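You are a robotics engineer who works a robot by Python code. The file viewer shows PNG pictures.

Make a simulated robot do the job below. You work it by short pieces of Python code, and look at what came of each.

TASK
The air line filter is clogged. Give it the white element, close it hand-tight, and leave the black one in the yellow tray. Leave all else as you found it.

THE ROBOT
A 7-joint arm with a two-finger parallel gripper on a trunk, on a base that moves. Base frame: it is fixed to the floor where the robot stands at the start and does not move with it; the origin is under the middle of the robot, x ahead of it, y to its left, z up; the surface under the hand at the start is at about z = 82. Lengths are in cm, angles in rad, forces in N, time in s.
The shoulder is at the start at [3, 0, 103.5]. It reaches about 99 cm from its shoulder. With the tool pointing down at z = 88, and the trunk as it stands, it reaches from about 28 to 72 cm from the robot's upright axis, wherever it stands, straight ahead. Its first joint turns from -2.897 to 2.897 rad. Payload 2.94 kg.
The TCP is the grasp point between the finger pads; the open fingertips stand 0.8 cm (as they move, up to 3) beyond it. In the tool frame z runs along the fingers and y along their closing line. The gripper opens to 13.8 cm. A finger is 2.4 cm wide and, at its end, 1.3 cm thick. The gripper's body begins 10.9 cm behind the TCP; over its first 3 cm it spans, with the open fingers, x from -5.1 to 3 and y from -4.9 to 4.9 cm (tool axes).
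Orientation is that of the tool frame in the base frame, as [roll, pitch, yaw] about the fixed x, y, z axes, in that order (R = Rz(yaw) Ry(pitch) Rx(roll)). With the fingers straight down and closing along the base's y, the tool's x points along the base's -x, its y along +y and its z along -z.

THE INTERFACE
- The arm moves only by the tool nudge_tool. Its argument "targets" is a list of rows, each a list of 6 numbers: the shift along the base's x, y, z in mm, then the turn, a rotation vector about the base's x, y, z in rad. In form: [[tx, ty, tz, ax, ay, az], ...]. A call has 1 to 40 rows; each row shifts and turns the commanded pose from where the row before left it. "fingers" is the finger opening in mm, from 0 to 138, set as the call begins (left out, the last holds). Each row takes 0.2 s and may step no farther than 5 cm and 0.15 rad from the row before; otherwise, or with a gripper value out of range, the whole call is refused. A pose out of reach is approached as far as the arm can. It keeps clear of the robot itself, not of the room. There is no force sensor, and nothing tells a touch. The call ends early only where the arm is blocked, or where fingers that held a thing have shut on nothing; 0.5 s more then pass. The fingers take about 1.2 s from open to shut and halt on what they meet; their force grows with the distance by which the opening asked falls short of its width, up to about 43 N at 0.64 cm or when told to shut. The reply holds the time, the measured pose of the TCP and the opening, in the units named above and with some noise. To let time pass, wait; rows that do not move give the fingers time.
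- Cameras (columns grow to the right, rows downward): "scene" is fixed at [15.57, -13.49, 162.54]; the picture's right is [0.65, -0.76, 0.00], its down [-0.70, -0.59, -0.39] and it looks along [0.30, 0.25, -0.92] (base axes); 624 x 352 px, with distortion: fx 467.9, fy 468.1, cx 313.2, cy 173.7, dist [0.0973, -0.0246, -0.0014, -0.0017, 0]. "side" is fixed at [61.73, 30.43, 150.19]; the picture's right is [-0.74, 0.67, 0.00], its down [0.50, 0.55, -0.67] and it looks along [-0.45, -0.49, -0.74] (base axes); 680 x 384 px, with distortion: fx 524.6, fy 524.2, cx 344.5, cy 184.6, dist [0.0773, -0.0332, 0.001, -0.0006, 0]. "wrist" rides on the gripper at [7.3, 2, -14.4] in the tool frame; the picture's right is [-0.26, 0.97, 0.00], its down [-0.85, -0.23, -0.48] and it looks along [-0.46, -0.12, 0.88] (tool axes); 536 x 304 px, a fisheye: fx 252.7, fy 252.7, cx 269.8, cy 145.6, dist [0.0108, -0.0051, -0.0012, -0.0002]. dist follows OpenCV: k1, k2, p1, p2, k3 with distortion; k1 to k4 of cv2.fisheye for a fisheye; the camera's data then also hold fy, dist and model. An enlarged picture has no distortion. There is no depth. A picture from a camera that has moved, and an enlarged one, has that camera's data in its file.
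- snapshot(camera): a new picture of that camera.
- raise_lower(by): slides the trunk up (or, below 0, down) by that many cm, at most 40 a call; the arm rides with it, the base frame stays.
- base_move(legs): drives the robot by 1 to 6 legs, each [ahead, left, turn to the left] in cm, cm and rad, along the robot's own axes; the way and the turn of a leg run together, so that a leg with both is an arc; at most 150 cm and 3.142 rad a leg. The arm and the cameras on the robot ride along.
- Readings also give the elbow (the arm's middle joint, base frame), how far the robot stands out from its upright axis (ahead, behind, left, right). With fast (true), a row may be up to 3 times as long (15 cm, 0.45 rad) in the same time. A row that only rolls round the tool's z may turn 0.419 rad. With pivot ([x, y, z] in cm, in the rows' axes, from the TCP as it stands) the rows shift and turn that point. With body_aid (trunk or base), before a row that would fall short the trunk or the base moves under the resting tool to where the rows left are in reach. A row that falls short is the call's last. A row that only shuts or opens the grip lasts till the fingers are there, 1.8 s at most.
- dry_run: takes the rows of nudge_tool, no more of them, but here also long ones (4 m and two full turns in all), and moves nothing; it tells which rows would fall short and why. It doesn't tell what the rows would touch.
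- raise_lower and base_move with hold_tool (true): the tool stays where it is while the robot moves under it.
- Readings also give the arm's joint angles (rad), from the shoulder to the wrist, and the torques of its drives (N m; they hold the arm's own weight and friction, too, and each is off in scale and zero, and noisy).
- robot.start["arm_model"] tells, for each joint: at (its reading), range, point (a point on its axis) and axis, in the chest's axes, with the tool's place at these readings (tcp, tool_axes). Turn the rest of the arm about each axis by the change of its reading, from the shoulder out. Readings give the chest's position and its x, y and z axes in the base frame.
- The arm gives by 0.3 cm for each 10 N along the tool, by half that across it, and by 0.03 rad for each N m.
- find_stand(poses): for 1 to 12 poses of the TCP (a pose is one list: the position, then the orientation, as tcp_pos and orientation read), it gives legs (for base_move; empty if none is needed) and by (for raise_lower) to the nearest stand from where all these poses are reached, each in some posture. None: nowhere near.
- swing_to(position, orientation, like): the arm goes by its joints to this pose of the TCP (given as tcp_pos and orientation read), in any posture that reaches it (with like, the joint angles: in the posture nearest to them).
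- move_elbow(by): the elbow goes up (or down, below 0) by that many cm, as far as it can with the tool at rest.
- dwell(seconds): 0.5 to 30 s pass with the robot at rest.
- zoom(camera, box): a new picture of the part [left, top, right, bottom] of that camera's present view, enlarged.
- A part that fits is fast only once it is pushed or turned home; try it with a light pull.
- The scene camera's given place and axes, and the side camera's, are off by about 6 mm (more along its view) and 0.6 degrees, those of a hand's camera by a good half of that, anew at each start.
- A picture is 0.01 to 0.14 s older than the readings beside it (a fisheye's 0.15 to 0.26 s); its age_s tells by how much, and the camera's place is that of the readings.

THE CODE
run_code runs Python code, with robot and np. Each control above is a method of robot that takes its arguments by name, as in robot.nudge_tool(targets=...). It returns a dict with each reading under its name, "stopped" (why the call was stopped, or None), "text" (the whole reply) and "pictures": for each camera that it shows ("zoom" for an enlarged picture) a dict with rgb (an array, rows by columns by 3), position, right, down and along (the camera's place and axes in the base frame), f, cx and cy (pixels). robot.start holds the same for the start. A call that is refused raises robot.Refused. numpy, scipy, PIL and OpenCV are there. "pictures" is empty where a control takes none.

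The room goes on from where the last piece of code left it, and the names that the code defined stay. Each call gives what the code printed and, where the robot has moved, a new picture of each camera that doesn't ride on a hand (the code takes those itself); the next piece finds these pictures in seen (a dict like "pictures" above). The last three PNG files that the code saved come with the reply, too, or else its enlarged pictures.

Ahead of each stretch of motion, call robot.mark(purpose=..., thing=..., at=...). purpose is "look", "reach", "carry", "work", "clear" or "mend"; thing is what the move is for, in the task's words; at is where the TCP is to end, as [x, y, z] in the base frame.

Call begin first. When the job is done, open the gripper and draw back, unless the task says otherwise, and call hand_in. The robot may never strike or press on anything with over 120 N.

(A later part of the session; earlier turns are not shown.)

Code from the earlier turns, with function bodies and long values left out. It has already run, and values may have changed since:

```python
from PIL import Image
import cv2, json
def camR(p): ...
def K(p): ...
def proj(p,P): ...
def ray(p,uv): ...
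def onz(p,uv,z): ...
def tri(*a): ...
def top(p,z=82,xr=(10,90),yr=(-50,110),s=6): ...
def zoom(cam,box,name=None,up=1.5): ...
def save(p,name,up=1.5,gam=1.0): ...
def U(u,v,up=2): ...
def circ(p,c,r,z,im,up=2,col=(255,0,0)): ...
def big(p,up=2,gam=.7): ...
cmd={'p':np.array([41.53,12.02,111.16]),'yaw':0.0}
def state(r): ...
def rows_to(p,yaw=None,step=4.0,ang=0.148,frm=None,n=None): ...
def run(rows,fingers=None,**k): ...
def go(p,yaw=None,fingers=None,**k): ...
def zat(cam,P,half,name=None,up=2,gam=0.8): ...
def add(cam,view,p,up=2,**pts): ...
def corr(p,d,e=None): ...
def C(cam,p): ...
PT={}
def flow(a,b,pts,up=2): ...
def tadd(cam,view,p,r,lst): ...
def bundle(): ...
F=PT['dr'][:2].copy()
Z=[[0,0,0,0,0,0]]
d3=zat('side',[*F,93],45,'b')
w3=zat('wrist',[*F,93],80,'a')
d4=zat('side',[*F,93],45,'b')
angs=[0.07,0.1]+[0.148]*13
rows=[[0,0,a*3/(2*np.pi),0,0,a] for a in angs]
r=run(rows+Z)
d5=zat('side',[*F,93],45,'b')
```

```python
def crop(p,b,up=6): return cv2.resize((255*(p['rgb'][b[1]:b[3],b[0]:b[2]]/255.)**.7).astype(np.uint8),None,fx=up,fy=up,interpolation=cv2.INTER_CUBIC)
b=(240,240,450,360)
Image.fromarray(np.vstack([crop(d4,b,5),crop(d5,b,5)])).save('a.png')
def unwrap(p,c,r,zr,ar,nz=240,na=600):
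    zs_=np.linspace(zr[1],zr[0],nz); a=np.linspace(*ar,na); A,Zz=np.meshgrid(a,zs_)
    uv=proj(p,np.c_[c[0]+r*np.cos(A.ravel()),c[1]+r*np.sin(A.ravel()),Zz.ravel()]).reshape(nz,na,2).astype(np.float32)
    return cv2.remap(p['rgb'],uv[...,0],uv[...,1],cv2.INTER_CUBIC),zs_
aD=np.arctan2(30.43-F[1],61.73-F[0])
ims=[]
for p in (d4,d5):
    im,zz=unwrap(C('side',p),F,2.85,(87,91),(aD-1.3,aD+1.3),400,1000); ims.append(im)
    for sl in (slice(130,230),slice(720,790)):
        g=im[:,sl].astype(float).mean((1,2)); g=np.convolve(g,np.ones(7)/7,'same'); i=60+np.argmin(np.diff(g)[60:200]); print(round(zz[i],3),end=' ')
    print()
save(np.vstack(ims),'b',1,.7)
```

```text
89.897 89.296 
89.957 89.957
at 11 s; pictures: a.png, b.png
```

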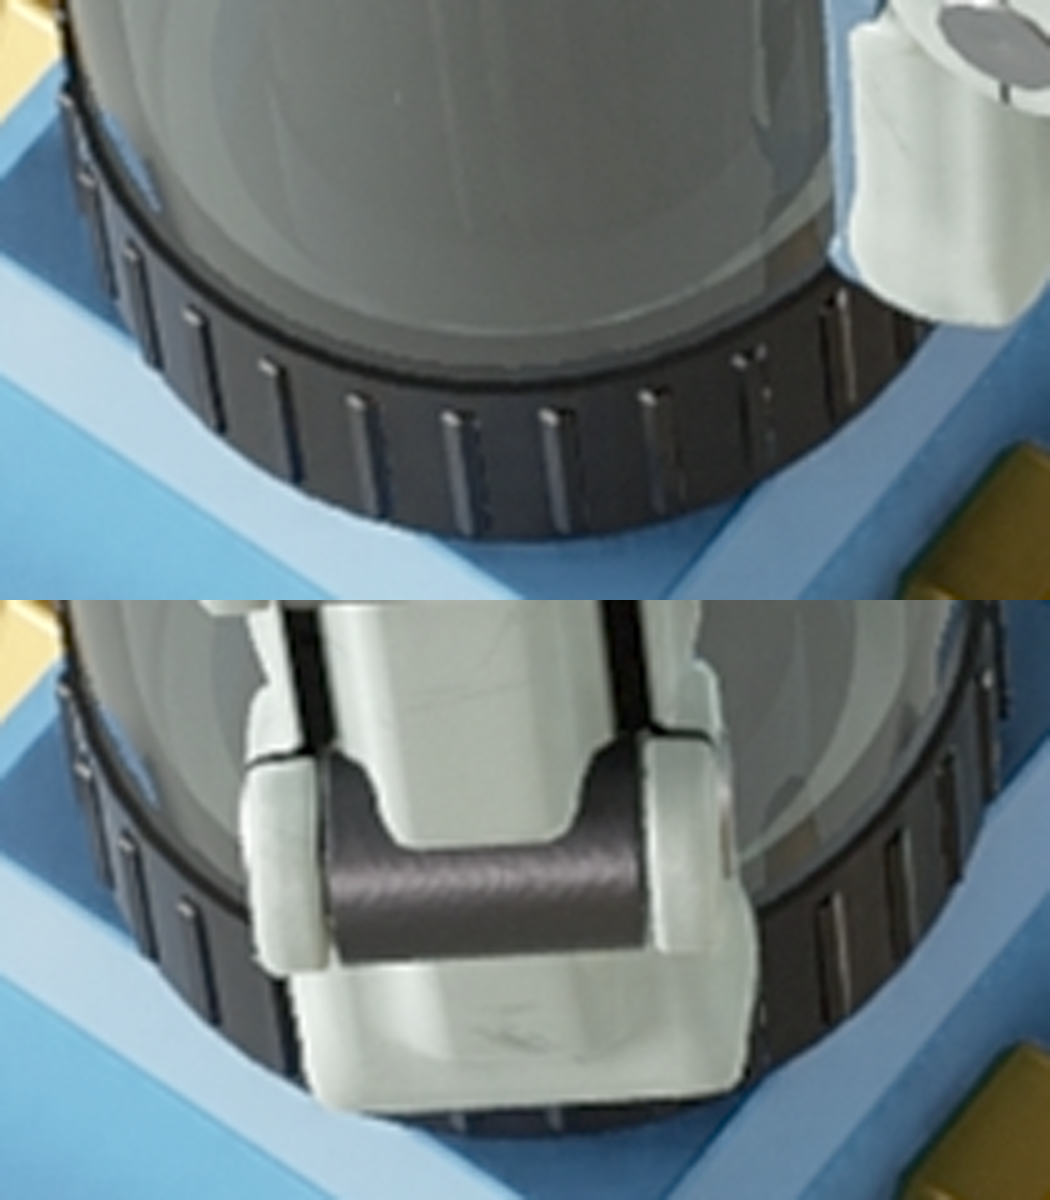

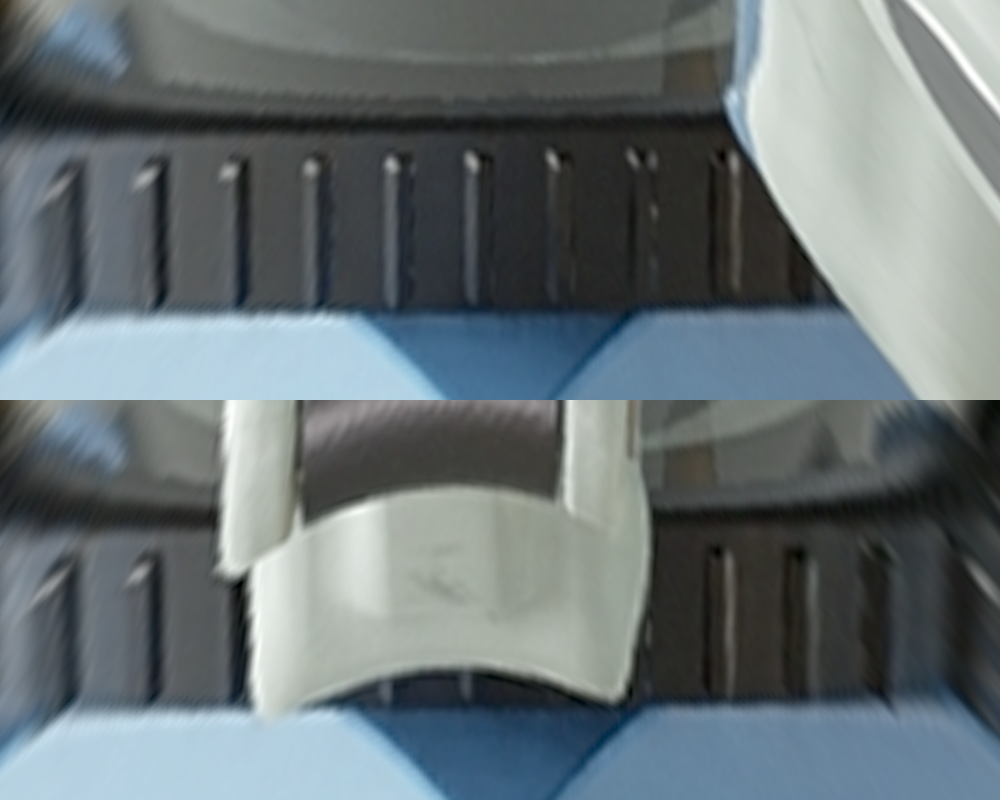

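```python
def turn(p,yaw,per=0.25,tail=1):
    try: return run(rows_to(p,yaw,ang=per)+Z*tail)
    except robot.Refused as e:
        print('refused:',e); return run(rows_to(p,yaw)+Z*tail)
def collar(name='b',ref=None):
    p=zat('side',[*F,93],45)
    im,zz=unwrap(C('side',p),F,2.85,(87,91),(aD-1.3,aD+1.3),400,1000)
    im0,_=unwrap(C('side',ref or d3),F,2.85,(87,91),(aD-1.3,aD+1.3),400,1000)
    for I in (im0,im):
        o=[]
        for a in range(150,850,100):
            g=I[:,a:a+100].astype(float).mean((1,2)); g=np.convolve(g,np.ones(7)/7,'same'); i=10+np.argmin(np.diff(g)[10:135]); o.append(round(float(zz[i]),2))
        print(o)
    save(np.vstack([im0,im]),name,1,.7); return p
r=turn([41.82,-0.50,93.25],2.8)
d6=collar('c'); save(d6,'b',2,.8); w6=zat('wrist',[*F,93],80,'a'); r6=r
```

```text
t 14.2 tcp [41.95, -0.52, 92.94] yaw 2.801 z [0.0005 0.0015] open 5.63 stopped None
   q [0.314, 0.159, 0.326, 2.065, -0.063, 0.925, -2.756] tau [-0.73, -13.12, 1.03, -10.15, 0.54, -0.27, 0.0] base [0.0, 0.11, 0.004]
   cmd [41.82 -0.5  93.25] 2.8
[89.89, 89.86, 89.85, 89.85, 90.41, 89.89, 89.94]
[90.03, 89.99, 89.98, 90.03, 90.06, 89.66, 90.1]
at 14 s; pictures: scene, side, c.png, b.png, a.png
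```

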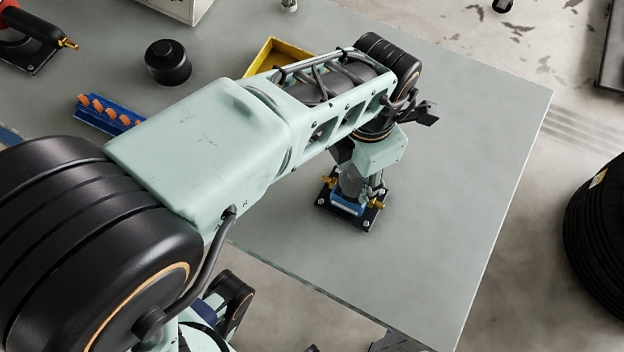

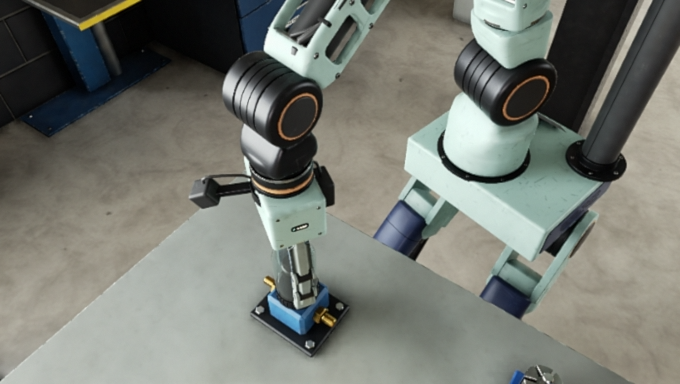

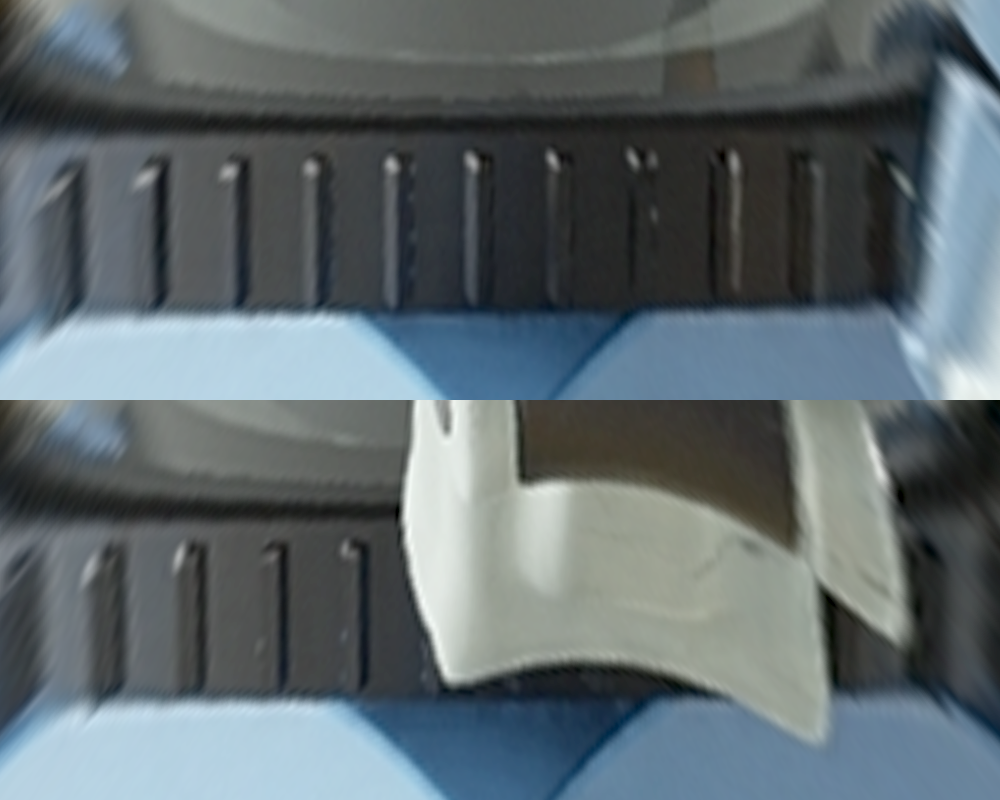

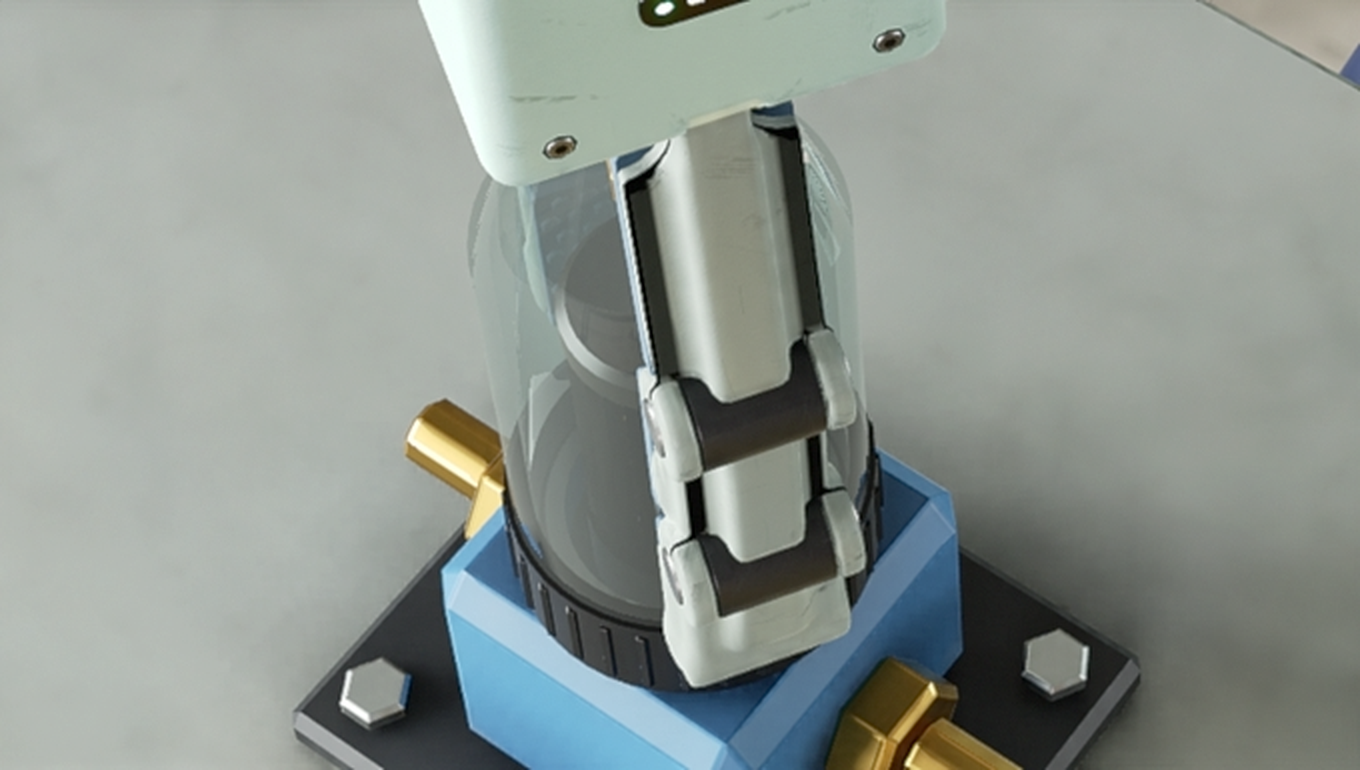

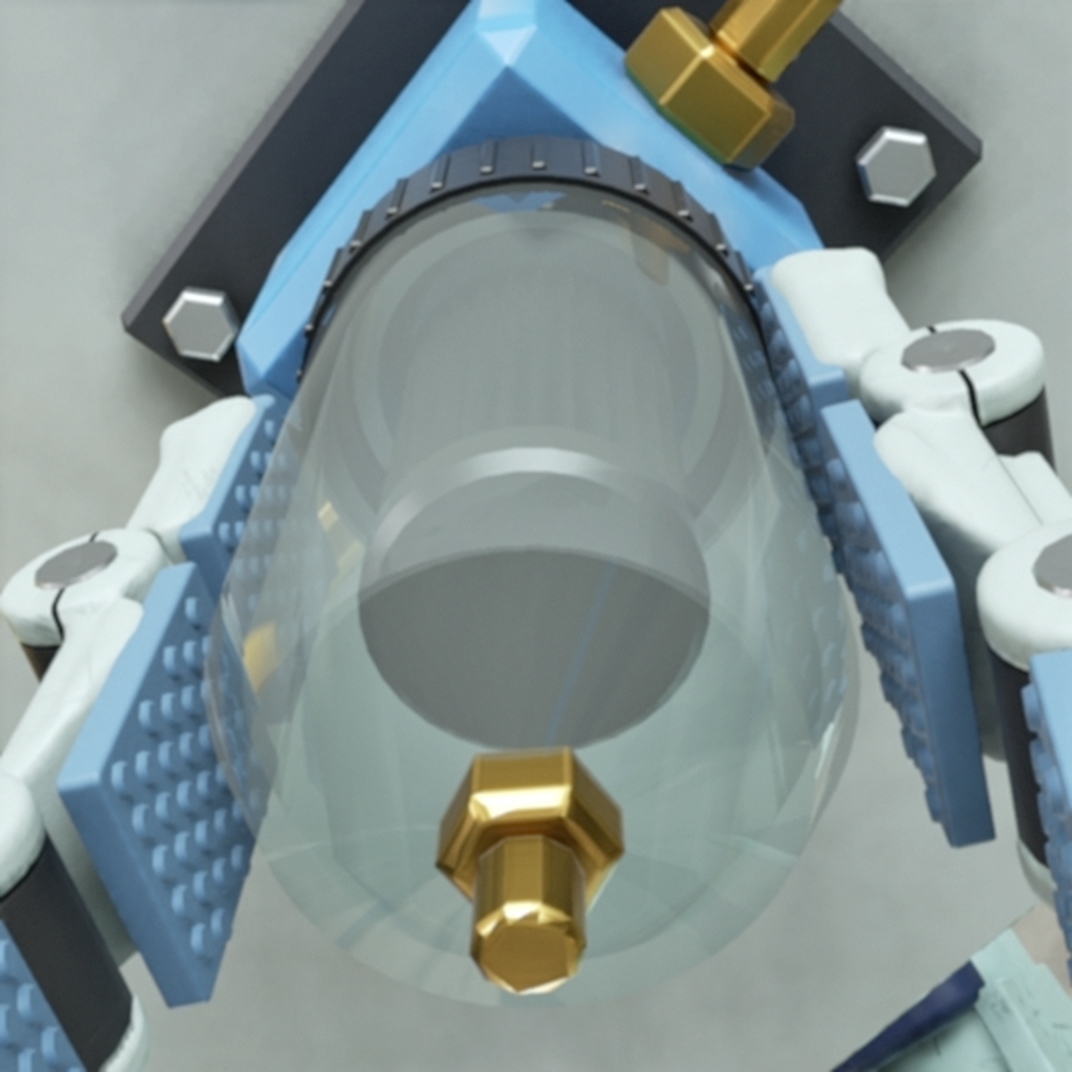

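```python
robot.mark(purpose='work',thing='air line filter bowl (unscrew)',at=[41.84,-0.52,93.3])
r=run([[0.2,-0.2,-2,0,0,0]]+Z+[[0,0,0,0,0,-0.4]]*14,fingers=70)
r=run(Z,fingers=0)
r=turn([41.84,-0.52,93.35],0.0,per=0.28)
d7=collar('c'); r7=r
```

```text
t 17.9 tcp [41.89, -0.47, 93.09] yaw -2.811 z [-0.0004 -0.0018] open 7.05 stopped None
   q [-0.192, 0.157, -0.22, 2.059, 0.042, 0.93, 2.759] tau [-0.08, -10.03, -1.14, -7.5, 0.14, -0.01, 0.0] base [0.0, 0.11, 0.004]
   cmd [41.84 -0.52 93.05] -2.8
t 18.9 tcp [41.9, -0.49, 93.09] yaw -2.804 z [0.0017 0.0012] open 5.71 stopped None
   q [-0.19, 0.157, -0.22, 2.059, 0.042, 0.93, 2.752] tau [-0.19, -10.61, -0.87, -7.36, 0.06, -0.02, 0.05] base [0.0, 0.11, 0.004]
   cmd [41.84 -0.52 93.05] -2.8
t 21.3 tcp [41.67, -0.41, 93.1] yaw -0.001 z [-0.01   -0.0006] open 5.71 stopped None
   q [0.047, 0.155, 0.038, 2.056, -0.007, 0.942, -0.005] tau [-0.72, -13.23, 0.51, -11.01, 0.66, -1.94, -0.08] base [0.0, 0.11, 0.004]
   cmd [41.84 -0.52 93.35] 0.0
[89.89, 89.86, 89.85, 89.85, 90.41, 89.89, 89.94]
[90.09, 90.06, 90.04, 90.04, 90.05, 89.85, 89.9]
at 21 s; pictures: scene, side, c.png
```

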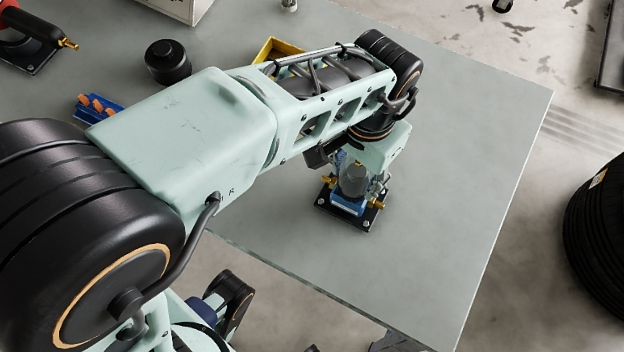

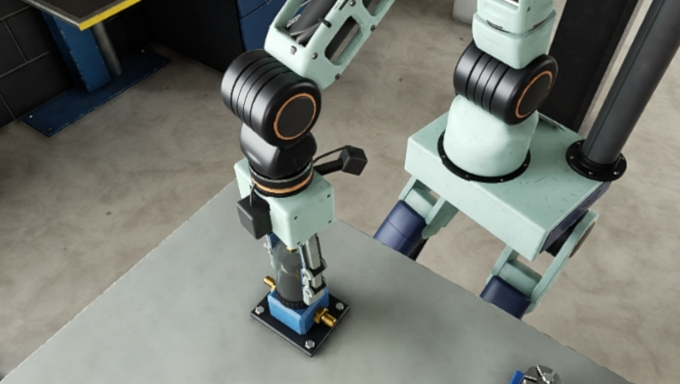

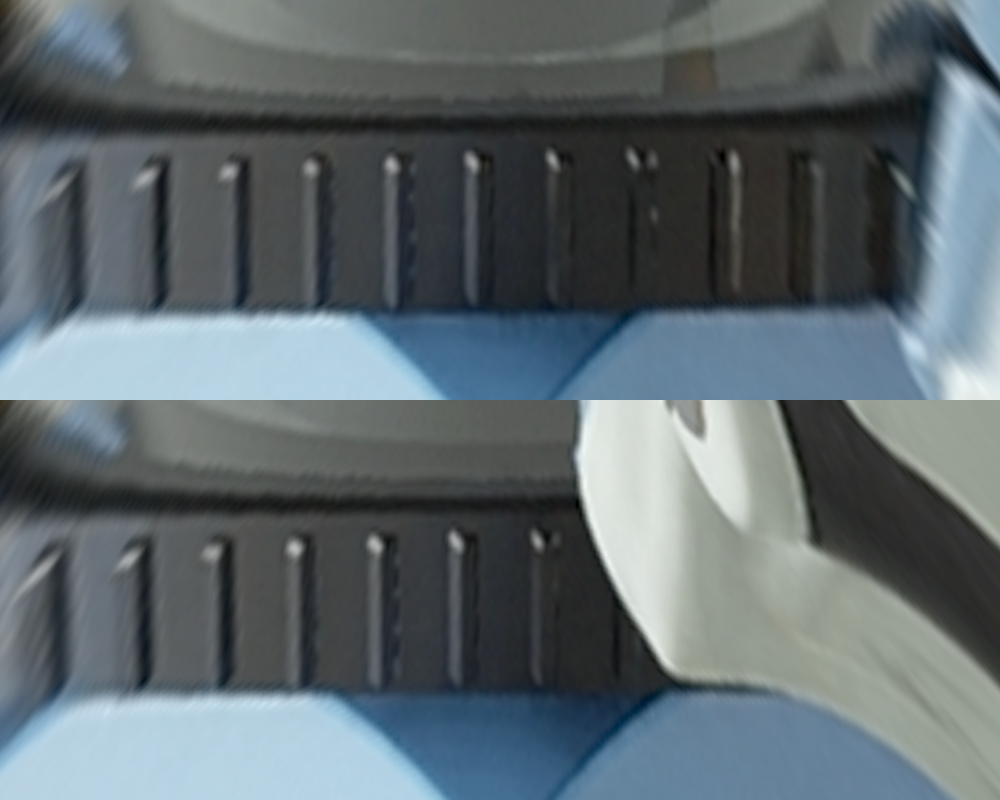

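```python
r=turn([41.82,-0.50,93.45],2.8,per=0.28)
d8=collar('c'); r8=r
```

```text
t 23.8 tcp [41.95, -0.54, 93.39] yaw 2.803 z [ 0.0017 -0.0012] open 5.71 stopped None
   q [0.283, 0.154, 0.293, 2.061, -0.058, 0.93, -2.758] tau [-0.69, -12.8, 1.08, -9.77, 0.61, -0.06, -0.07] base [0.0, 0.11, 0.004]
   cmd [41.82 -0.5  93.45] 2.8
[89.89, 89.86, 89.85, 89.85, 90.41, 89.89, 89.94]
[90.16, 90.13, 90.12, 90.26, 90.28, 89.89, 90.79]
at 24 s; pictures: scene, side, c.png
```

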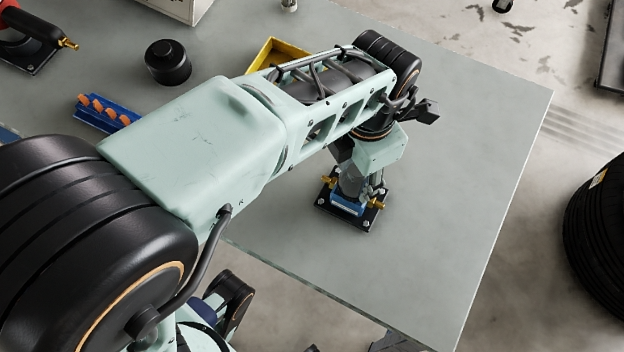

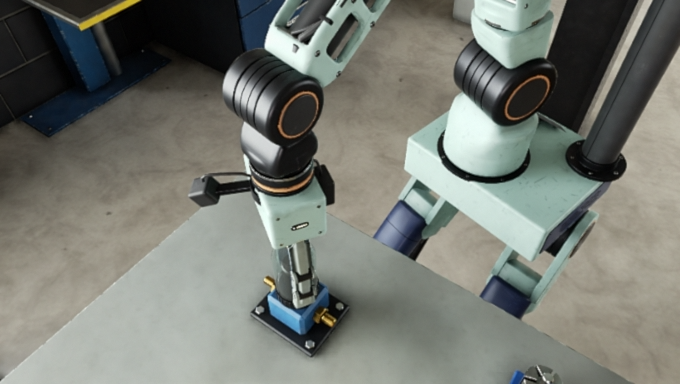

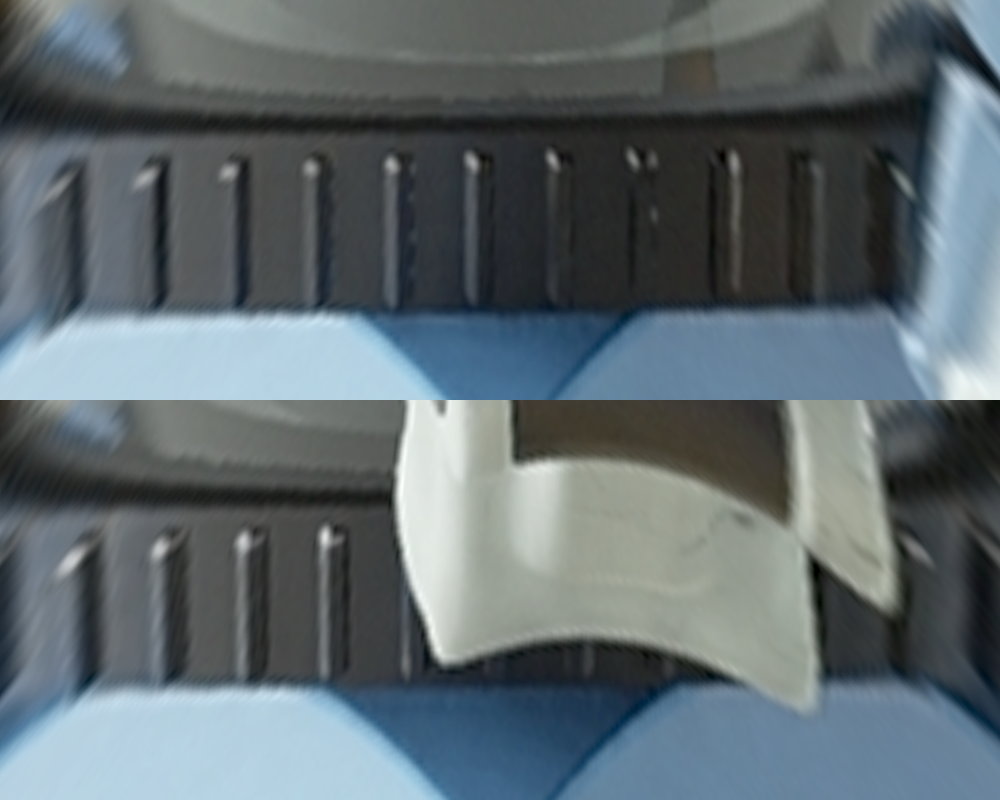

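```python
robot.mark(purpose='work',thing='air line filter bowl (unscrew)',at=[41.82,-0.5,93.5])
r=run([[0,0,-3,0,0,0]]+Z+[[0,0,0,0,0,-0.4]]*14,fingers=70)
r=run(Z,fingers=0); r9a=r
r=turn([41.82,-0.50,93.5],-0.7,per=0.28)
d9=collar('c'); r9=r
```

```text
t 27.3 tcp [42.04, -0.55, 93.21] yaw -2.809 z [0.0004 0.0018] open 6.99 stopped None
   q [-0.211, 0.157, -0.243, 2.058, 0.047, 0.934, 2.752] tau [0.19, -10.13, -0.78, -7.18, 0.06, -0.12, -0.04] base [0.0, 0.11, 0.004]
   cmd [41.82 -0.5  93.15] -2.8
t 28.4 tcp [42.05, -0.56, 93.22] yaw -2.807 z [0.0004 0.0018] open 5.7 stopped None
   q [-0.211, 0.157, -0.243, 2.058, 0.045, 0.934, 2.751] tau [0.23, -10.51, -0.94, -7.08, 0.14, -0.11, 0.0] base [0.0, 0.11, 0.004]
   cmd [41.82 -0.5  93.15] -2.8
t 30.4 tcp [41.81, -0.35, 93.33] yaw -0.701 z [-0.0034  0.0021] open 5.7 stopped None
   q [-0.031, 0.148, -0.049, 2.061, 0.01, 0.934, 0.677] tau [1.12, -13.47, -1.19, -11.78, -0.26, -1.1, -0.04] base [0.0, 0.11, 0.004]
   cmd [41.82 -0.5  93.5 ] -0.7
[89.89, 89.86, 89.85, 89.85, 90.41, 89.89, 89.94]
[90.22, 90.86, 90.9, 90.26, 90.19, 90.2, 90.26]
at 30 s; pictures: scene, side, c.png
```

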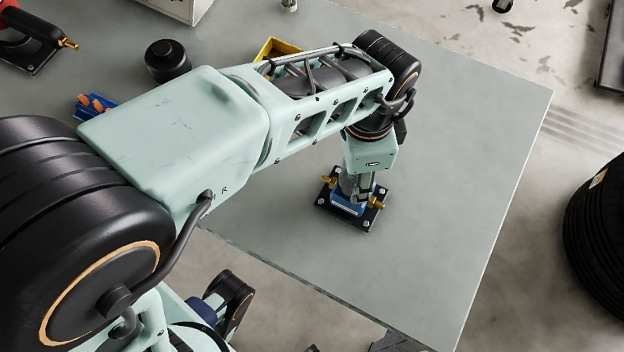

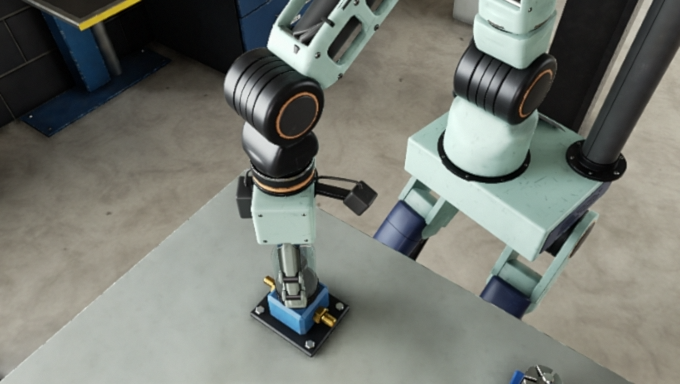

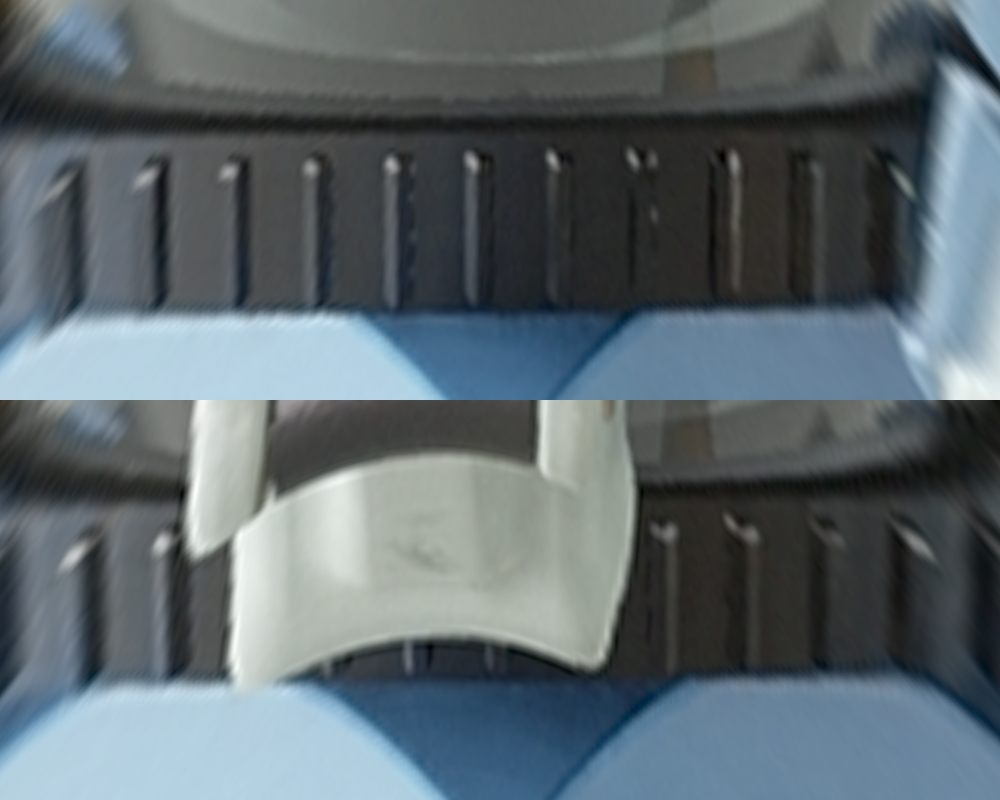

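```python
r=turn([41.82,-0.50,93.58],2.8,per=0.28)
d10=collar('c'); r10=r
```

```text
t 33.4 tcp [41.87, -0.49, 93.37] yaw 2.800 z [ 0.0036 -0.0019] open 5.7 stopped None
   q [0.255, 0.15, 0.264, 2.061, -0.051, 0.932, -2.765] tau [-0.65, -13.88, 1.02, -11.18, 0.5, -0.22, -0.02] base [0.0, 0.11, 0.004]
   cmd [41.82 -0.5  93.58] 2.8
[89.89, 89.86, 89.85, 89.85, 90.41, 89.89, 89.94]
[90.29, 90.26, 89.7, 90.35, 90.03, 89.98, 89.79]
at 33 s; pictures: scene, side, c.png
```

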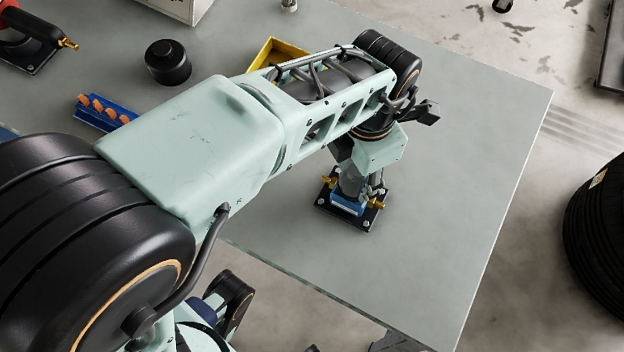

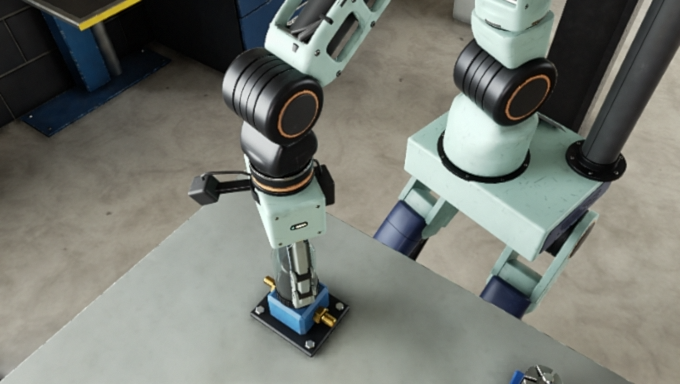

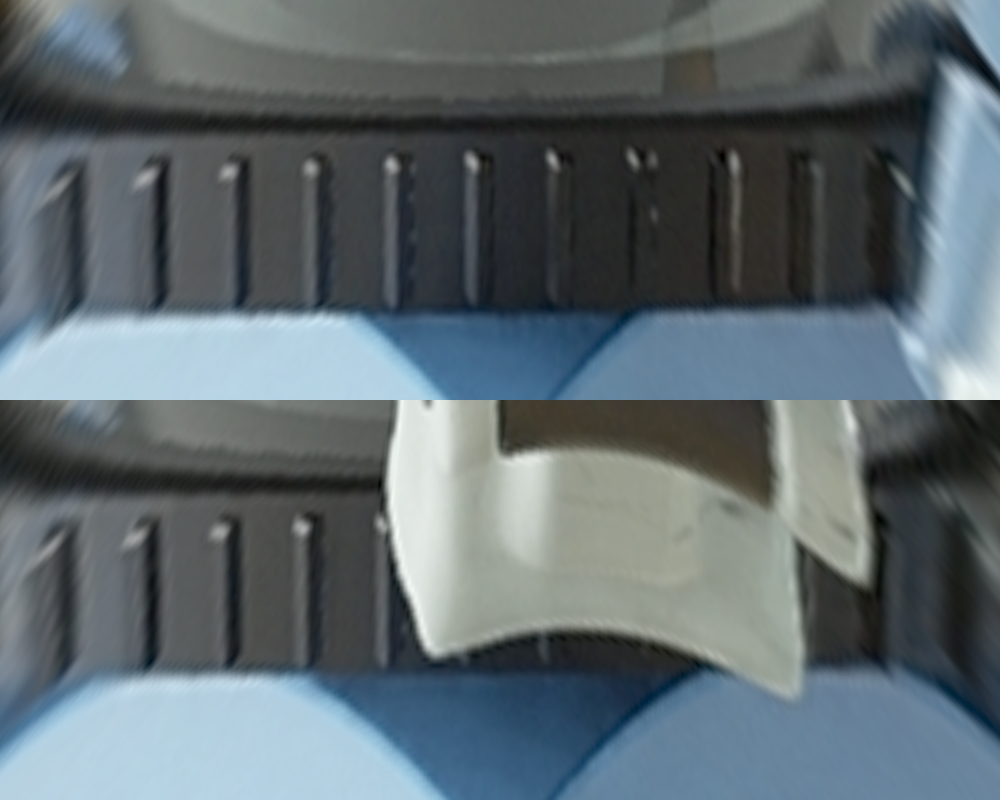

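```python
robot.mark(purpose='work',thing='air line filter bowl (unscrew)',at=[41.82,-0.5,93.65])
r=run([[0,0,-3,0,0,0]]+Z+[[-1/14,0,0,0,0,-0.4]]*14,fingers=70)
r=run(Z,fingers=0); r11a=r
r=turn([41.82,-0.50,93.63],-0.3,per=0.28)
d11=collar('c'); r11=r
```

```text
t 37.0 tcp [41.71, -0.56, 93.4] yaw -2.805 z [ 0.0006 -0.0047] open 7.02 stopped None
   q [-0.225, 0.147, -0.253, 2.063, 0.042, 0.935, 2.752] tau [-0.03, -10.89, -1.03, -7.16, 0.01, -0.16, -0.02] base [0.0, 0.11, 0.004]
   cmd [41.72 -0.5  93.28] -2.8
t 38.0 tcp [41.76, -0.51, 93.49] yaw -2.806 z [-0.0004 -0.005 ] open 5.63 stopped None
   q [-0.223, 0.148, -0.253, 2.061, 0.04, 0.937, 2.756] tau [-0.47, -10.51, -0.35, -7.89, 0.58, -0.46, 0.0] base [0.0, 0.11, 0.004]
   cmd [41.72 -0.5  93.28] -2.8
t 40.3 tcp [41.93, -0.41, 93.73] yaw -0.301 z [ 0.0053 -0.0033] open 5.63 stopped None
   q [-0.017, 0.138, -0.03, 2.058, 0.002, 0.941, 0.29] tau [-0.84, -10.51, 0.34, -7.0, 0.41, 0.5, -0.02] base [0.0, 0.11, 0.004]
   cmd [41.82 -0.5  93.63] -0.3
[89.89, 89.86, 89.85, 89.85, 90.41, 89.89, 89.94]
[90.76, 90.65, 90.58, 90.7, 90.72, 89.83, 90.87]
at 40 s; pictures: scene, side, c.png
```

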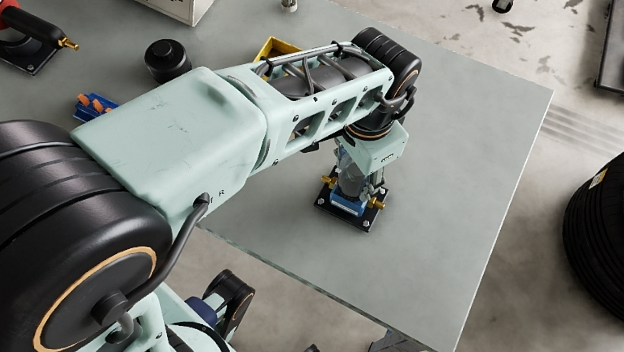

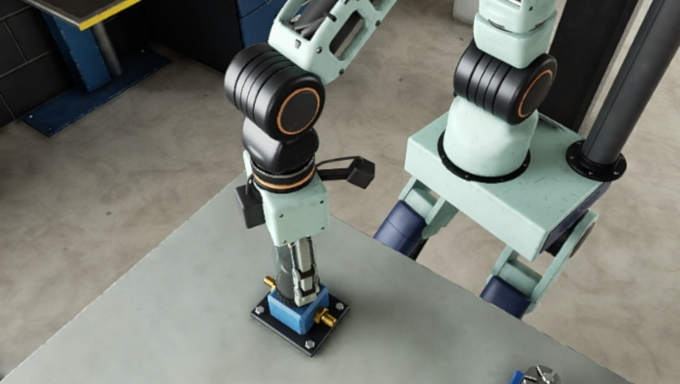

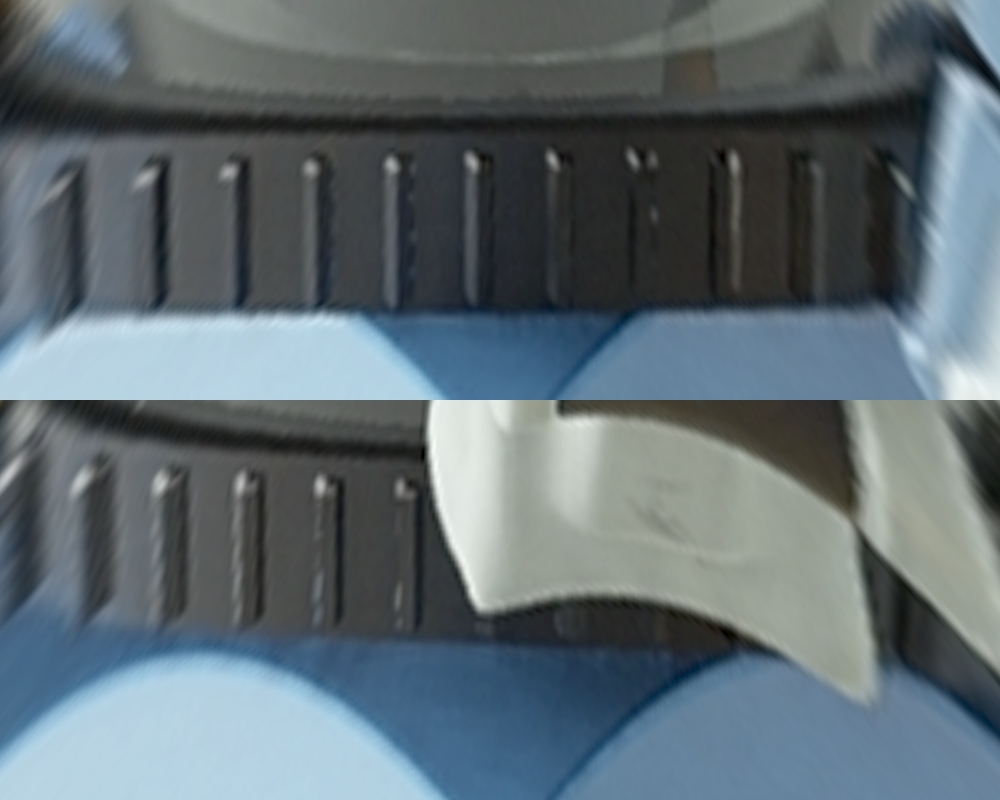

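```python
def path(wps,steps=None,ang=0.148):
    f=dict(p=cmd['p'].copy(),yaw=cmd['yaw']); rows=[]
    for i,w in enumerate(wps):
        p=np.array(w[:3],float); y=w[3] if len(w)>3 else f['yaw']
        rows+=rows_to(p,y,step=(steps[i] if steps else 4),frm=f,ang=ang); f=dict(p=p,yaw=y)
    return rows
def smooth(rows,k=1):
    a=np.array(rows,float)
    for _ in range(k): a=(np.vstack([a,np.zeros(6)])+np.vstack([np.zeros(6),a]))/2
    return a.tolist()
B=np.array([46.0,-15.0])
robot.mark(purpose='carry',thing='air line filter bowl',at=[*B,87.3])
rows=smooth(path([[41.78,-0.56,95.6],[41.78,-0.56,102.5],[43.8,-7.5,102.5],[45.6,-13.6,97.5],[*B,93],[*B,89.0]],[1,2.4,3.7,4,3,2]))
r=run(rows+Z); r12=r
d12=zat('side',[*B,87],45,'a'); s12=zat('scene',[*B,87],40,'b'); d12f=zat('side',[*F,91],36,'c',gam=.6)
```

```text
t 43.8 tcp [46.07, -14.64, 89.02] yaw -0.303 z [0.0024 0.0009] open 5.63 stopped None
   q [0.201, 0.375, -0.154, 1.887, 0.073, 0.885, -0.087] tau [-0.16, -14.5, -1.05, -7.49, 0.01, 0.07, 0.04] base [0.0, 0.11, 0.004]
   cmd [ 46. -15.  89.] -0.3
at 44 s; pictures: scene, side, a.png, b.png, c.png
```

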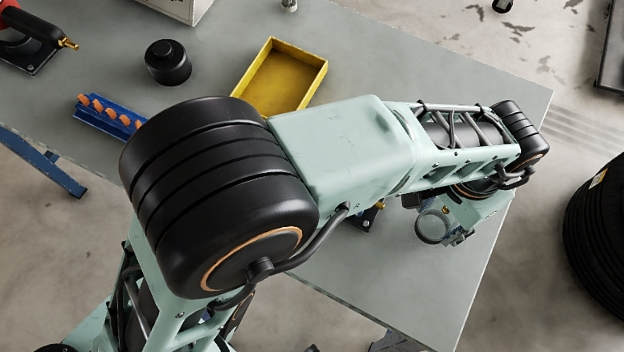

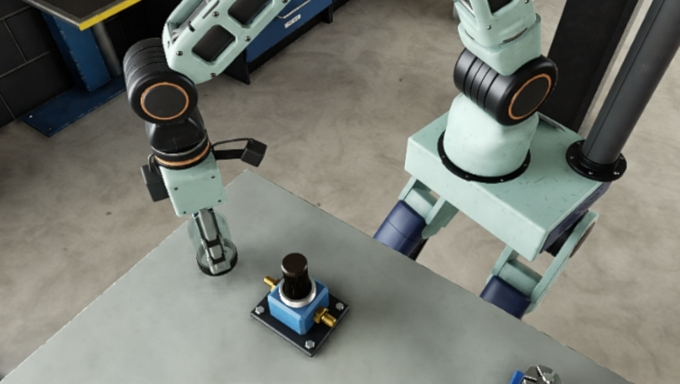

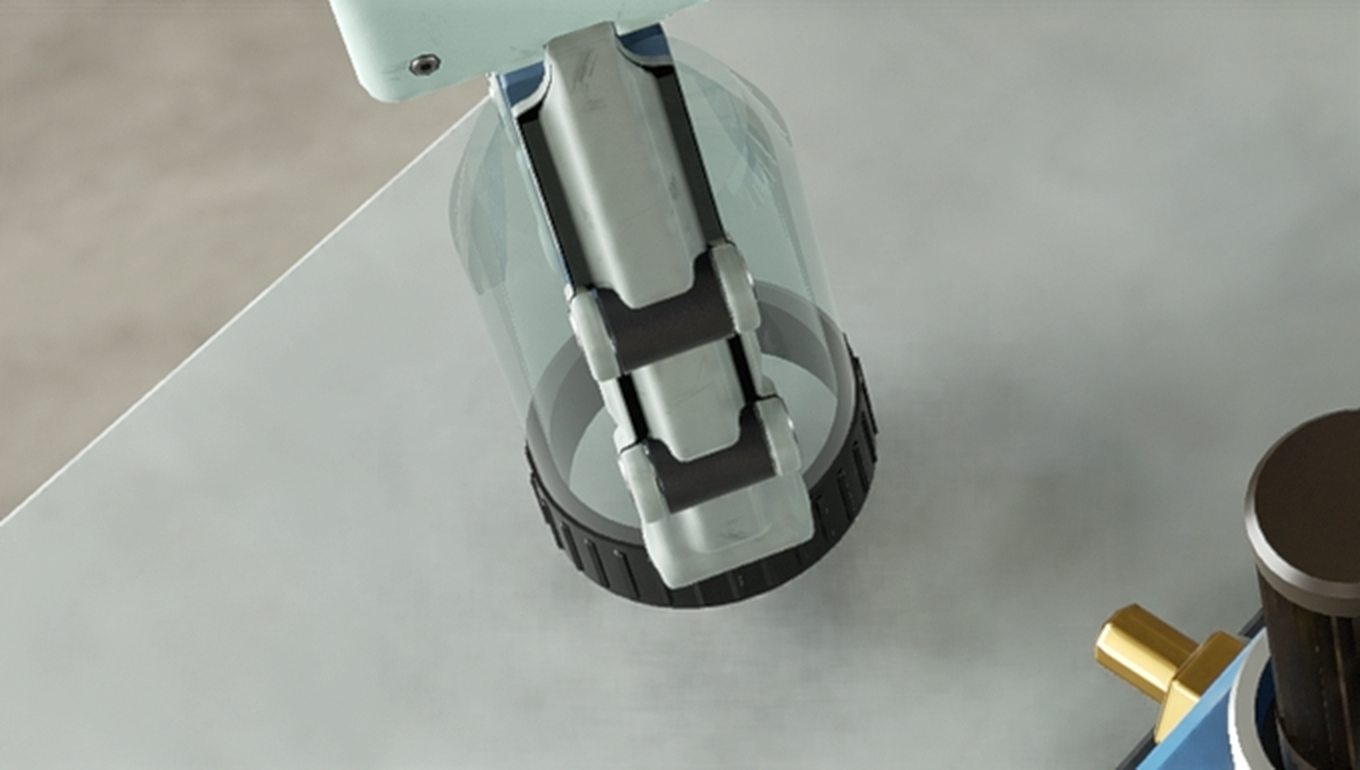

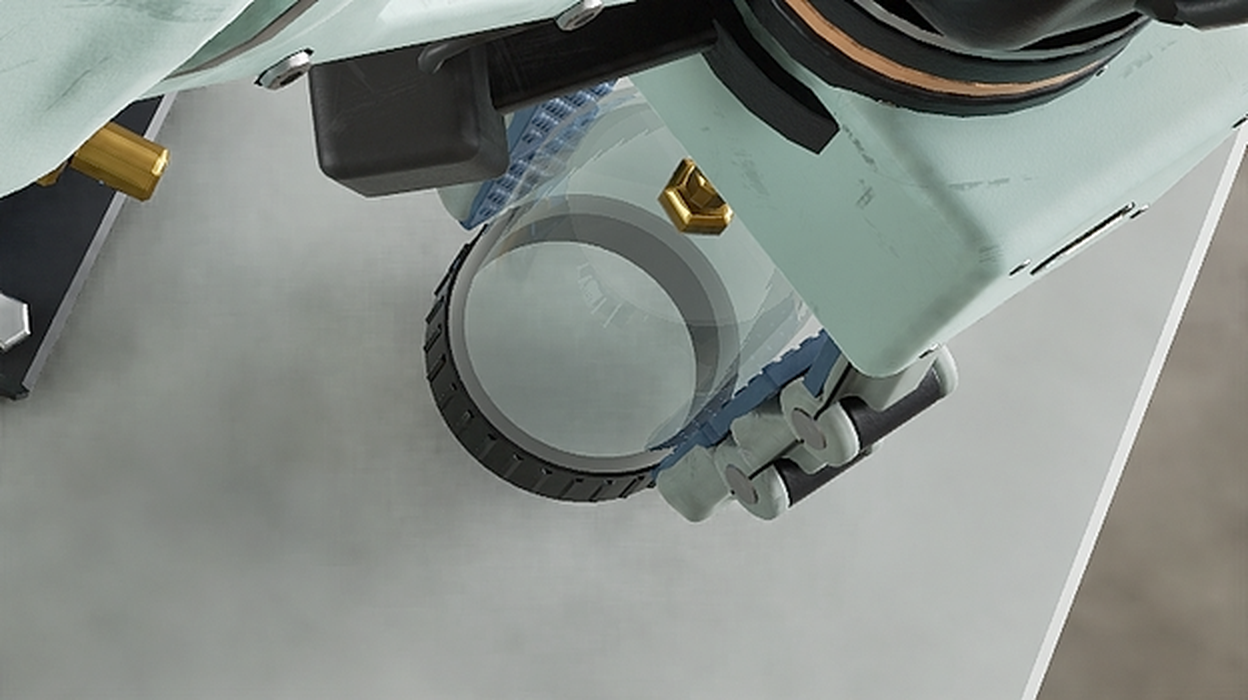

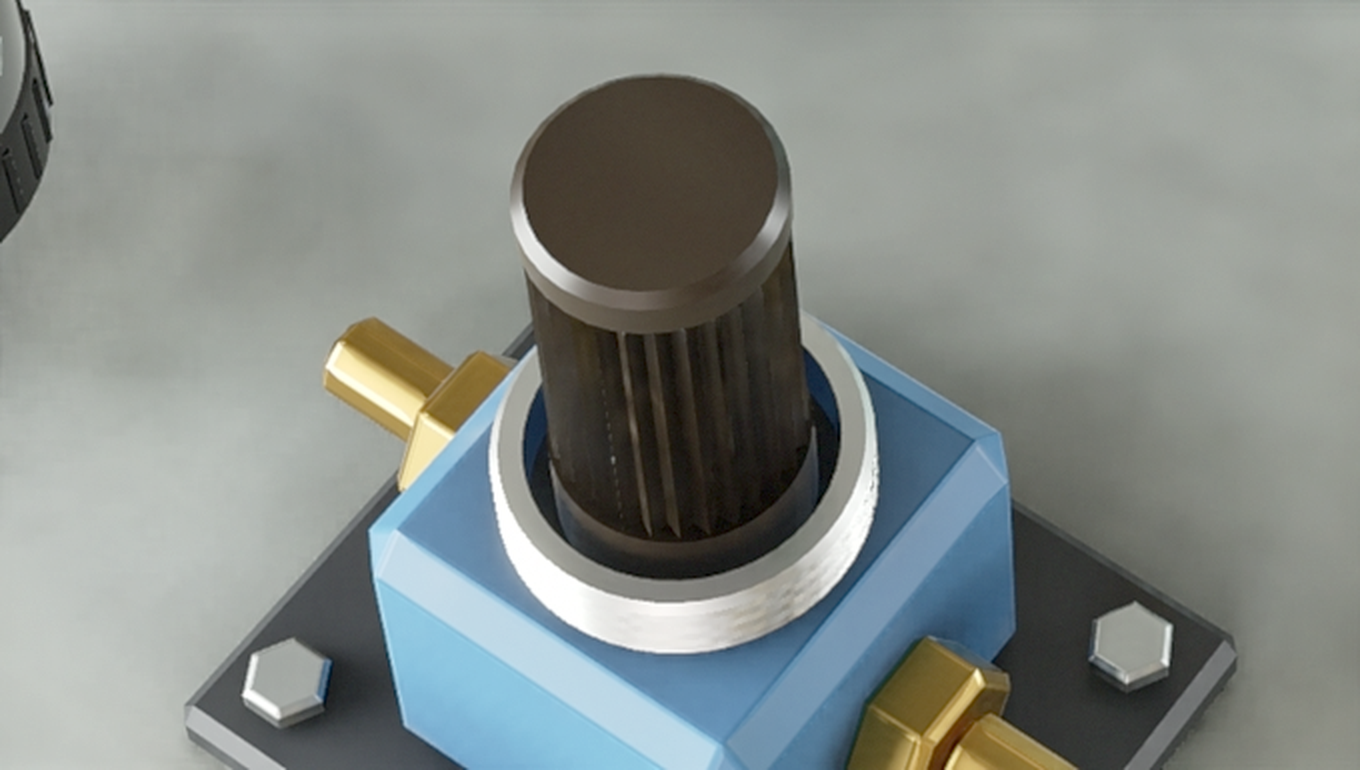

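```python
r=run([[0,0,-8,0,0,0],[0,0,-5,0,0,0],[0,0,-3,0,0,0],[0,0,-2.5,0,0,0]]+Z); r13=r
d13=zat('side',[*B,87],45,'a'); s13=zat('scene',[*B,87],40,'b')
p=C('side',d12f); im=big(p)
circ(p,F,2.3,87.9,im); circ(p,F,2.3,89.0,im,col=(0,0,255)); circ(p,F,1.95,89.0,im,col=(0,255,255)); circ(p,F,1.45,94.6,im,col=(0,255,0)); circ(p,F,1.6,94.45,im,col=(255,255,0))
Image.fromarray(im).save('c.png')
```

```text
t 44.8 tcp [46.12, -14.93, 87.49] yaw -0.303 z [0.0049 0.0022] open 5.63 stopped None
   q [0.209, 0.403, -0.15, 1.899, 0.082, 0.843, -0.101] tau [-0.27, -12.39, -0.4, -5.84, 0.24, 0.12, -0.01] base [0.0, 0.11, 0.004]
   cmd [ 46.   -15.    87.15] -0.3
at 45 s; pictures: scene, side, a.png, b.png, c.png
```

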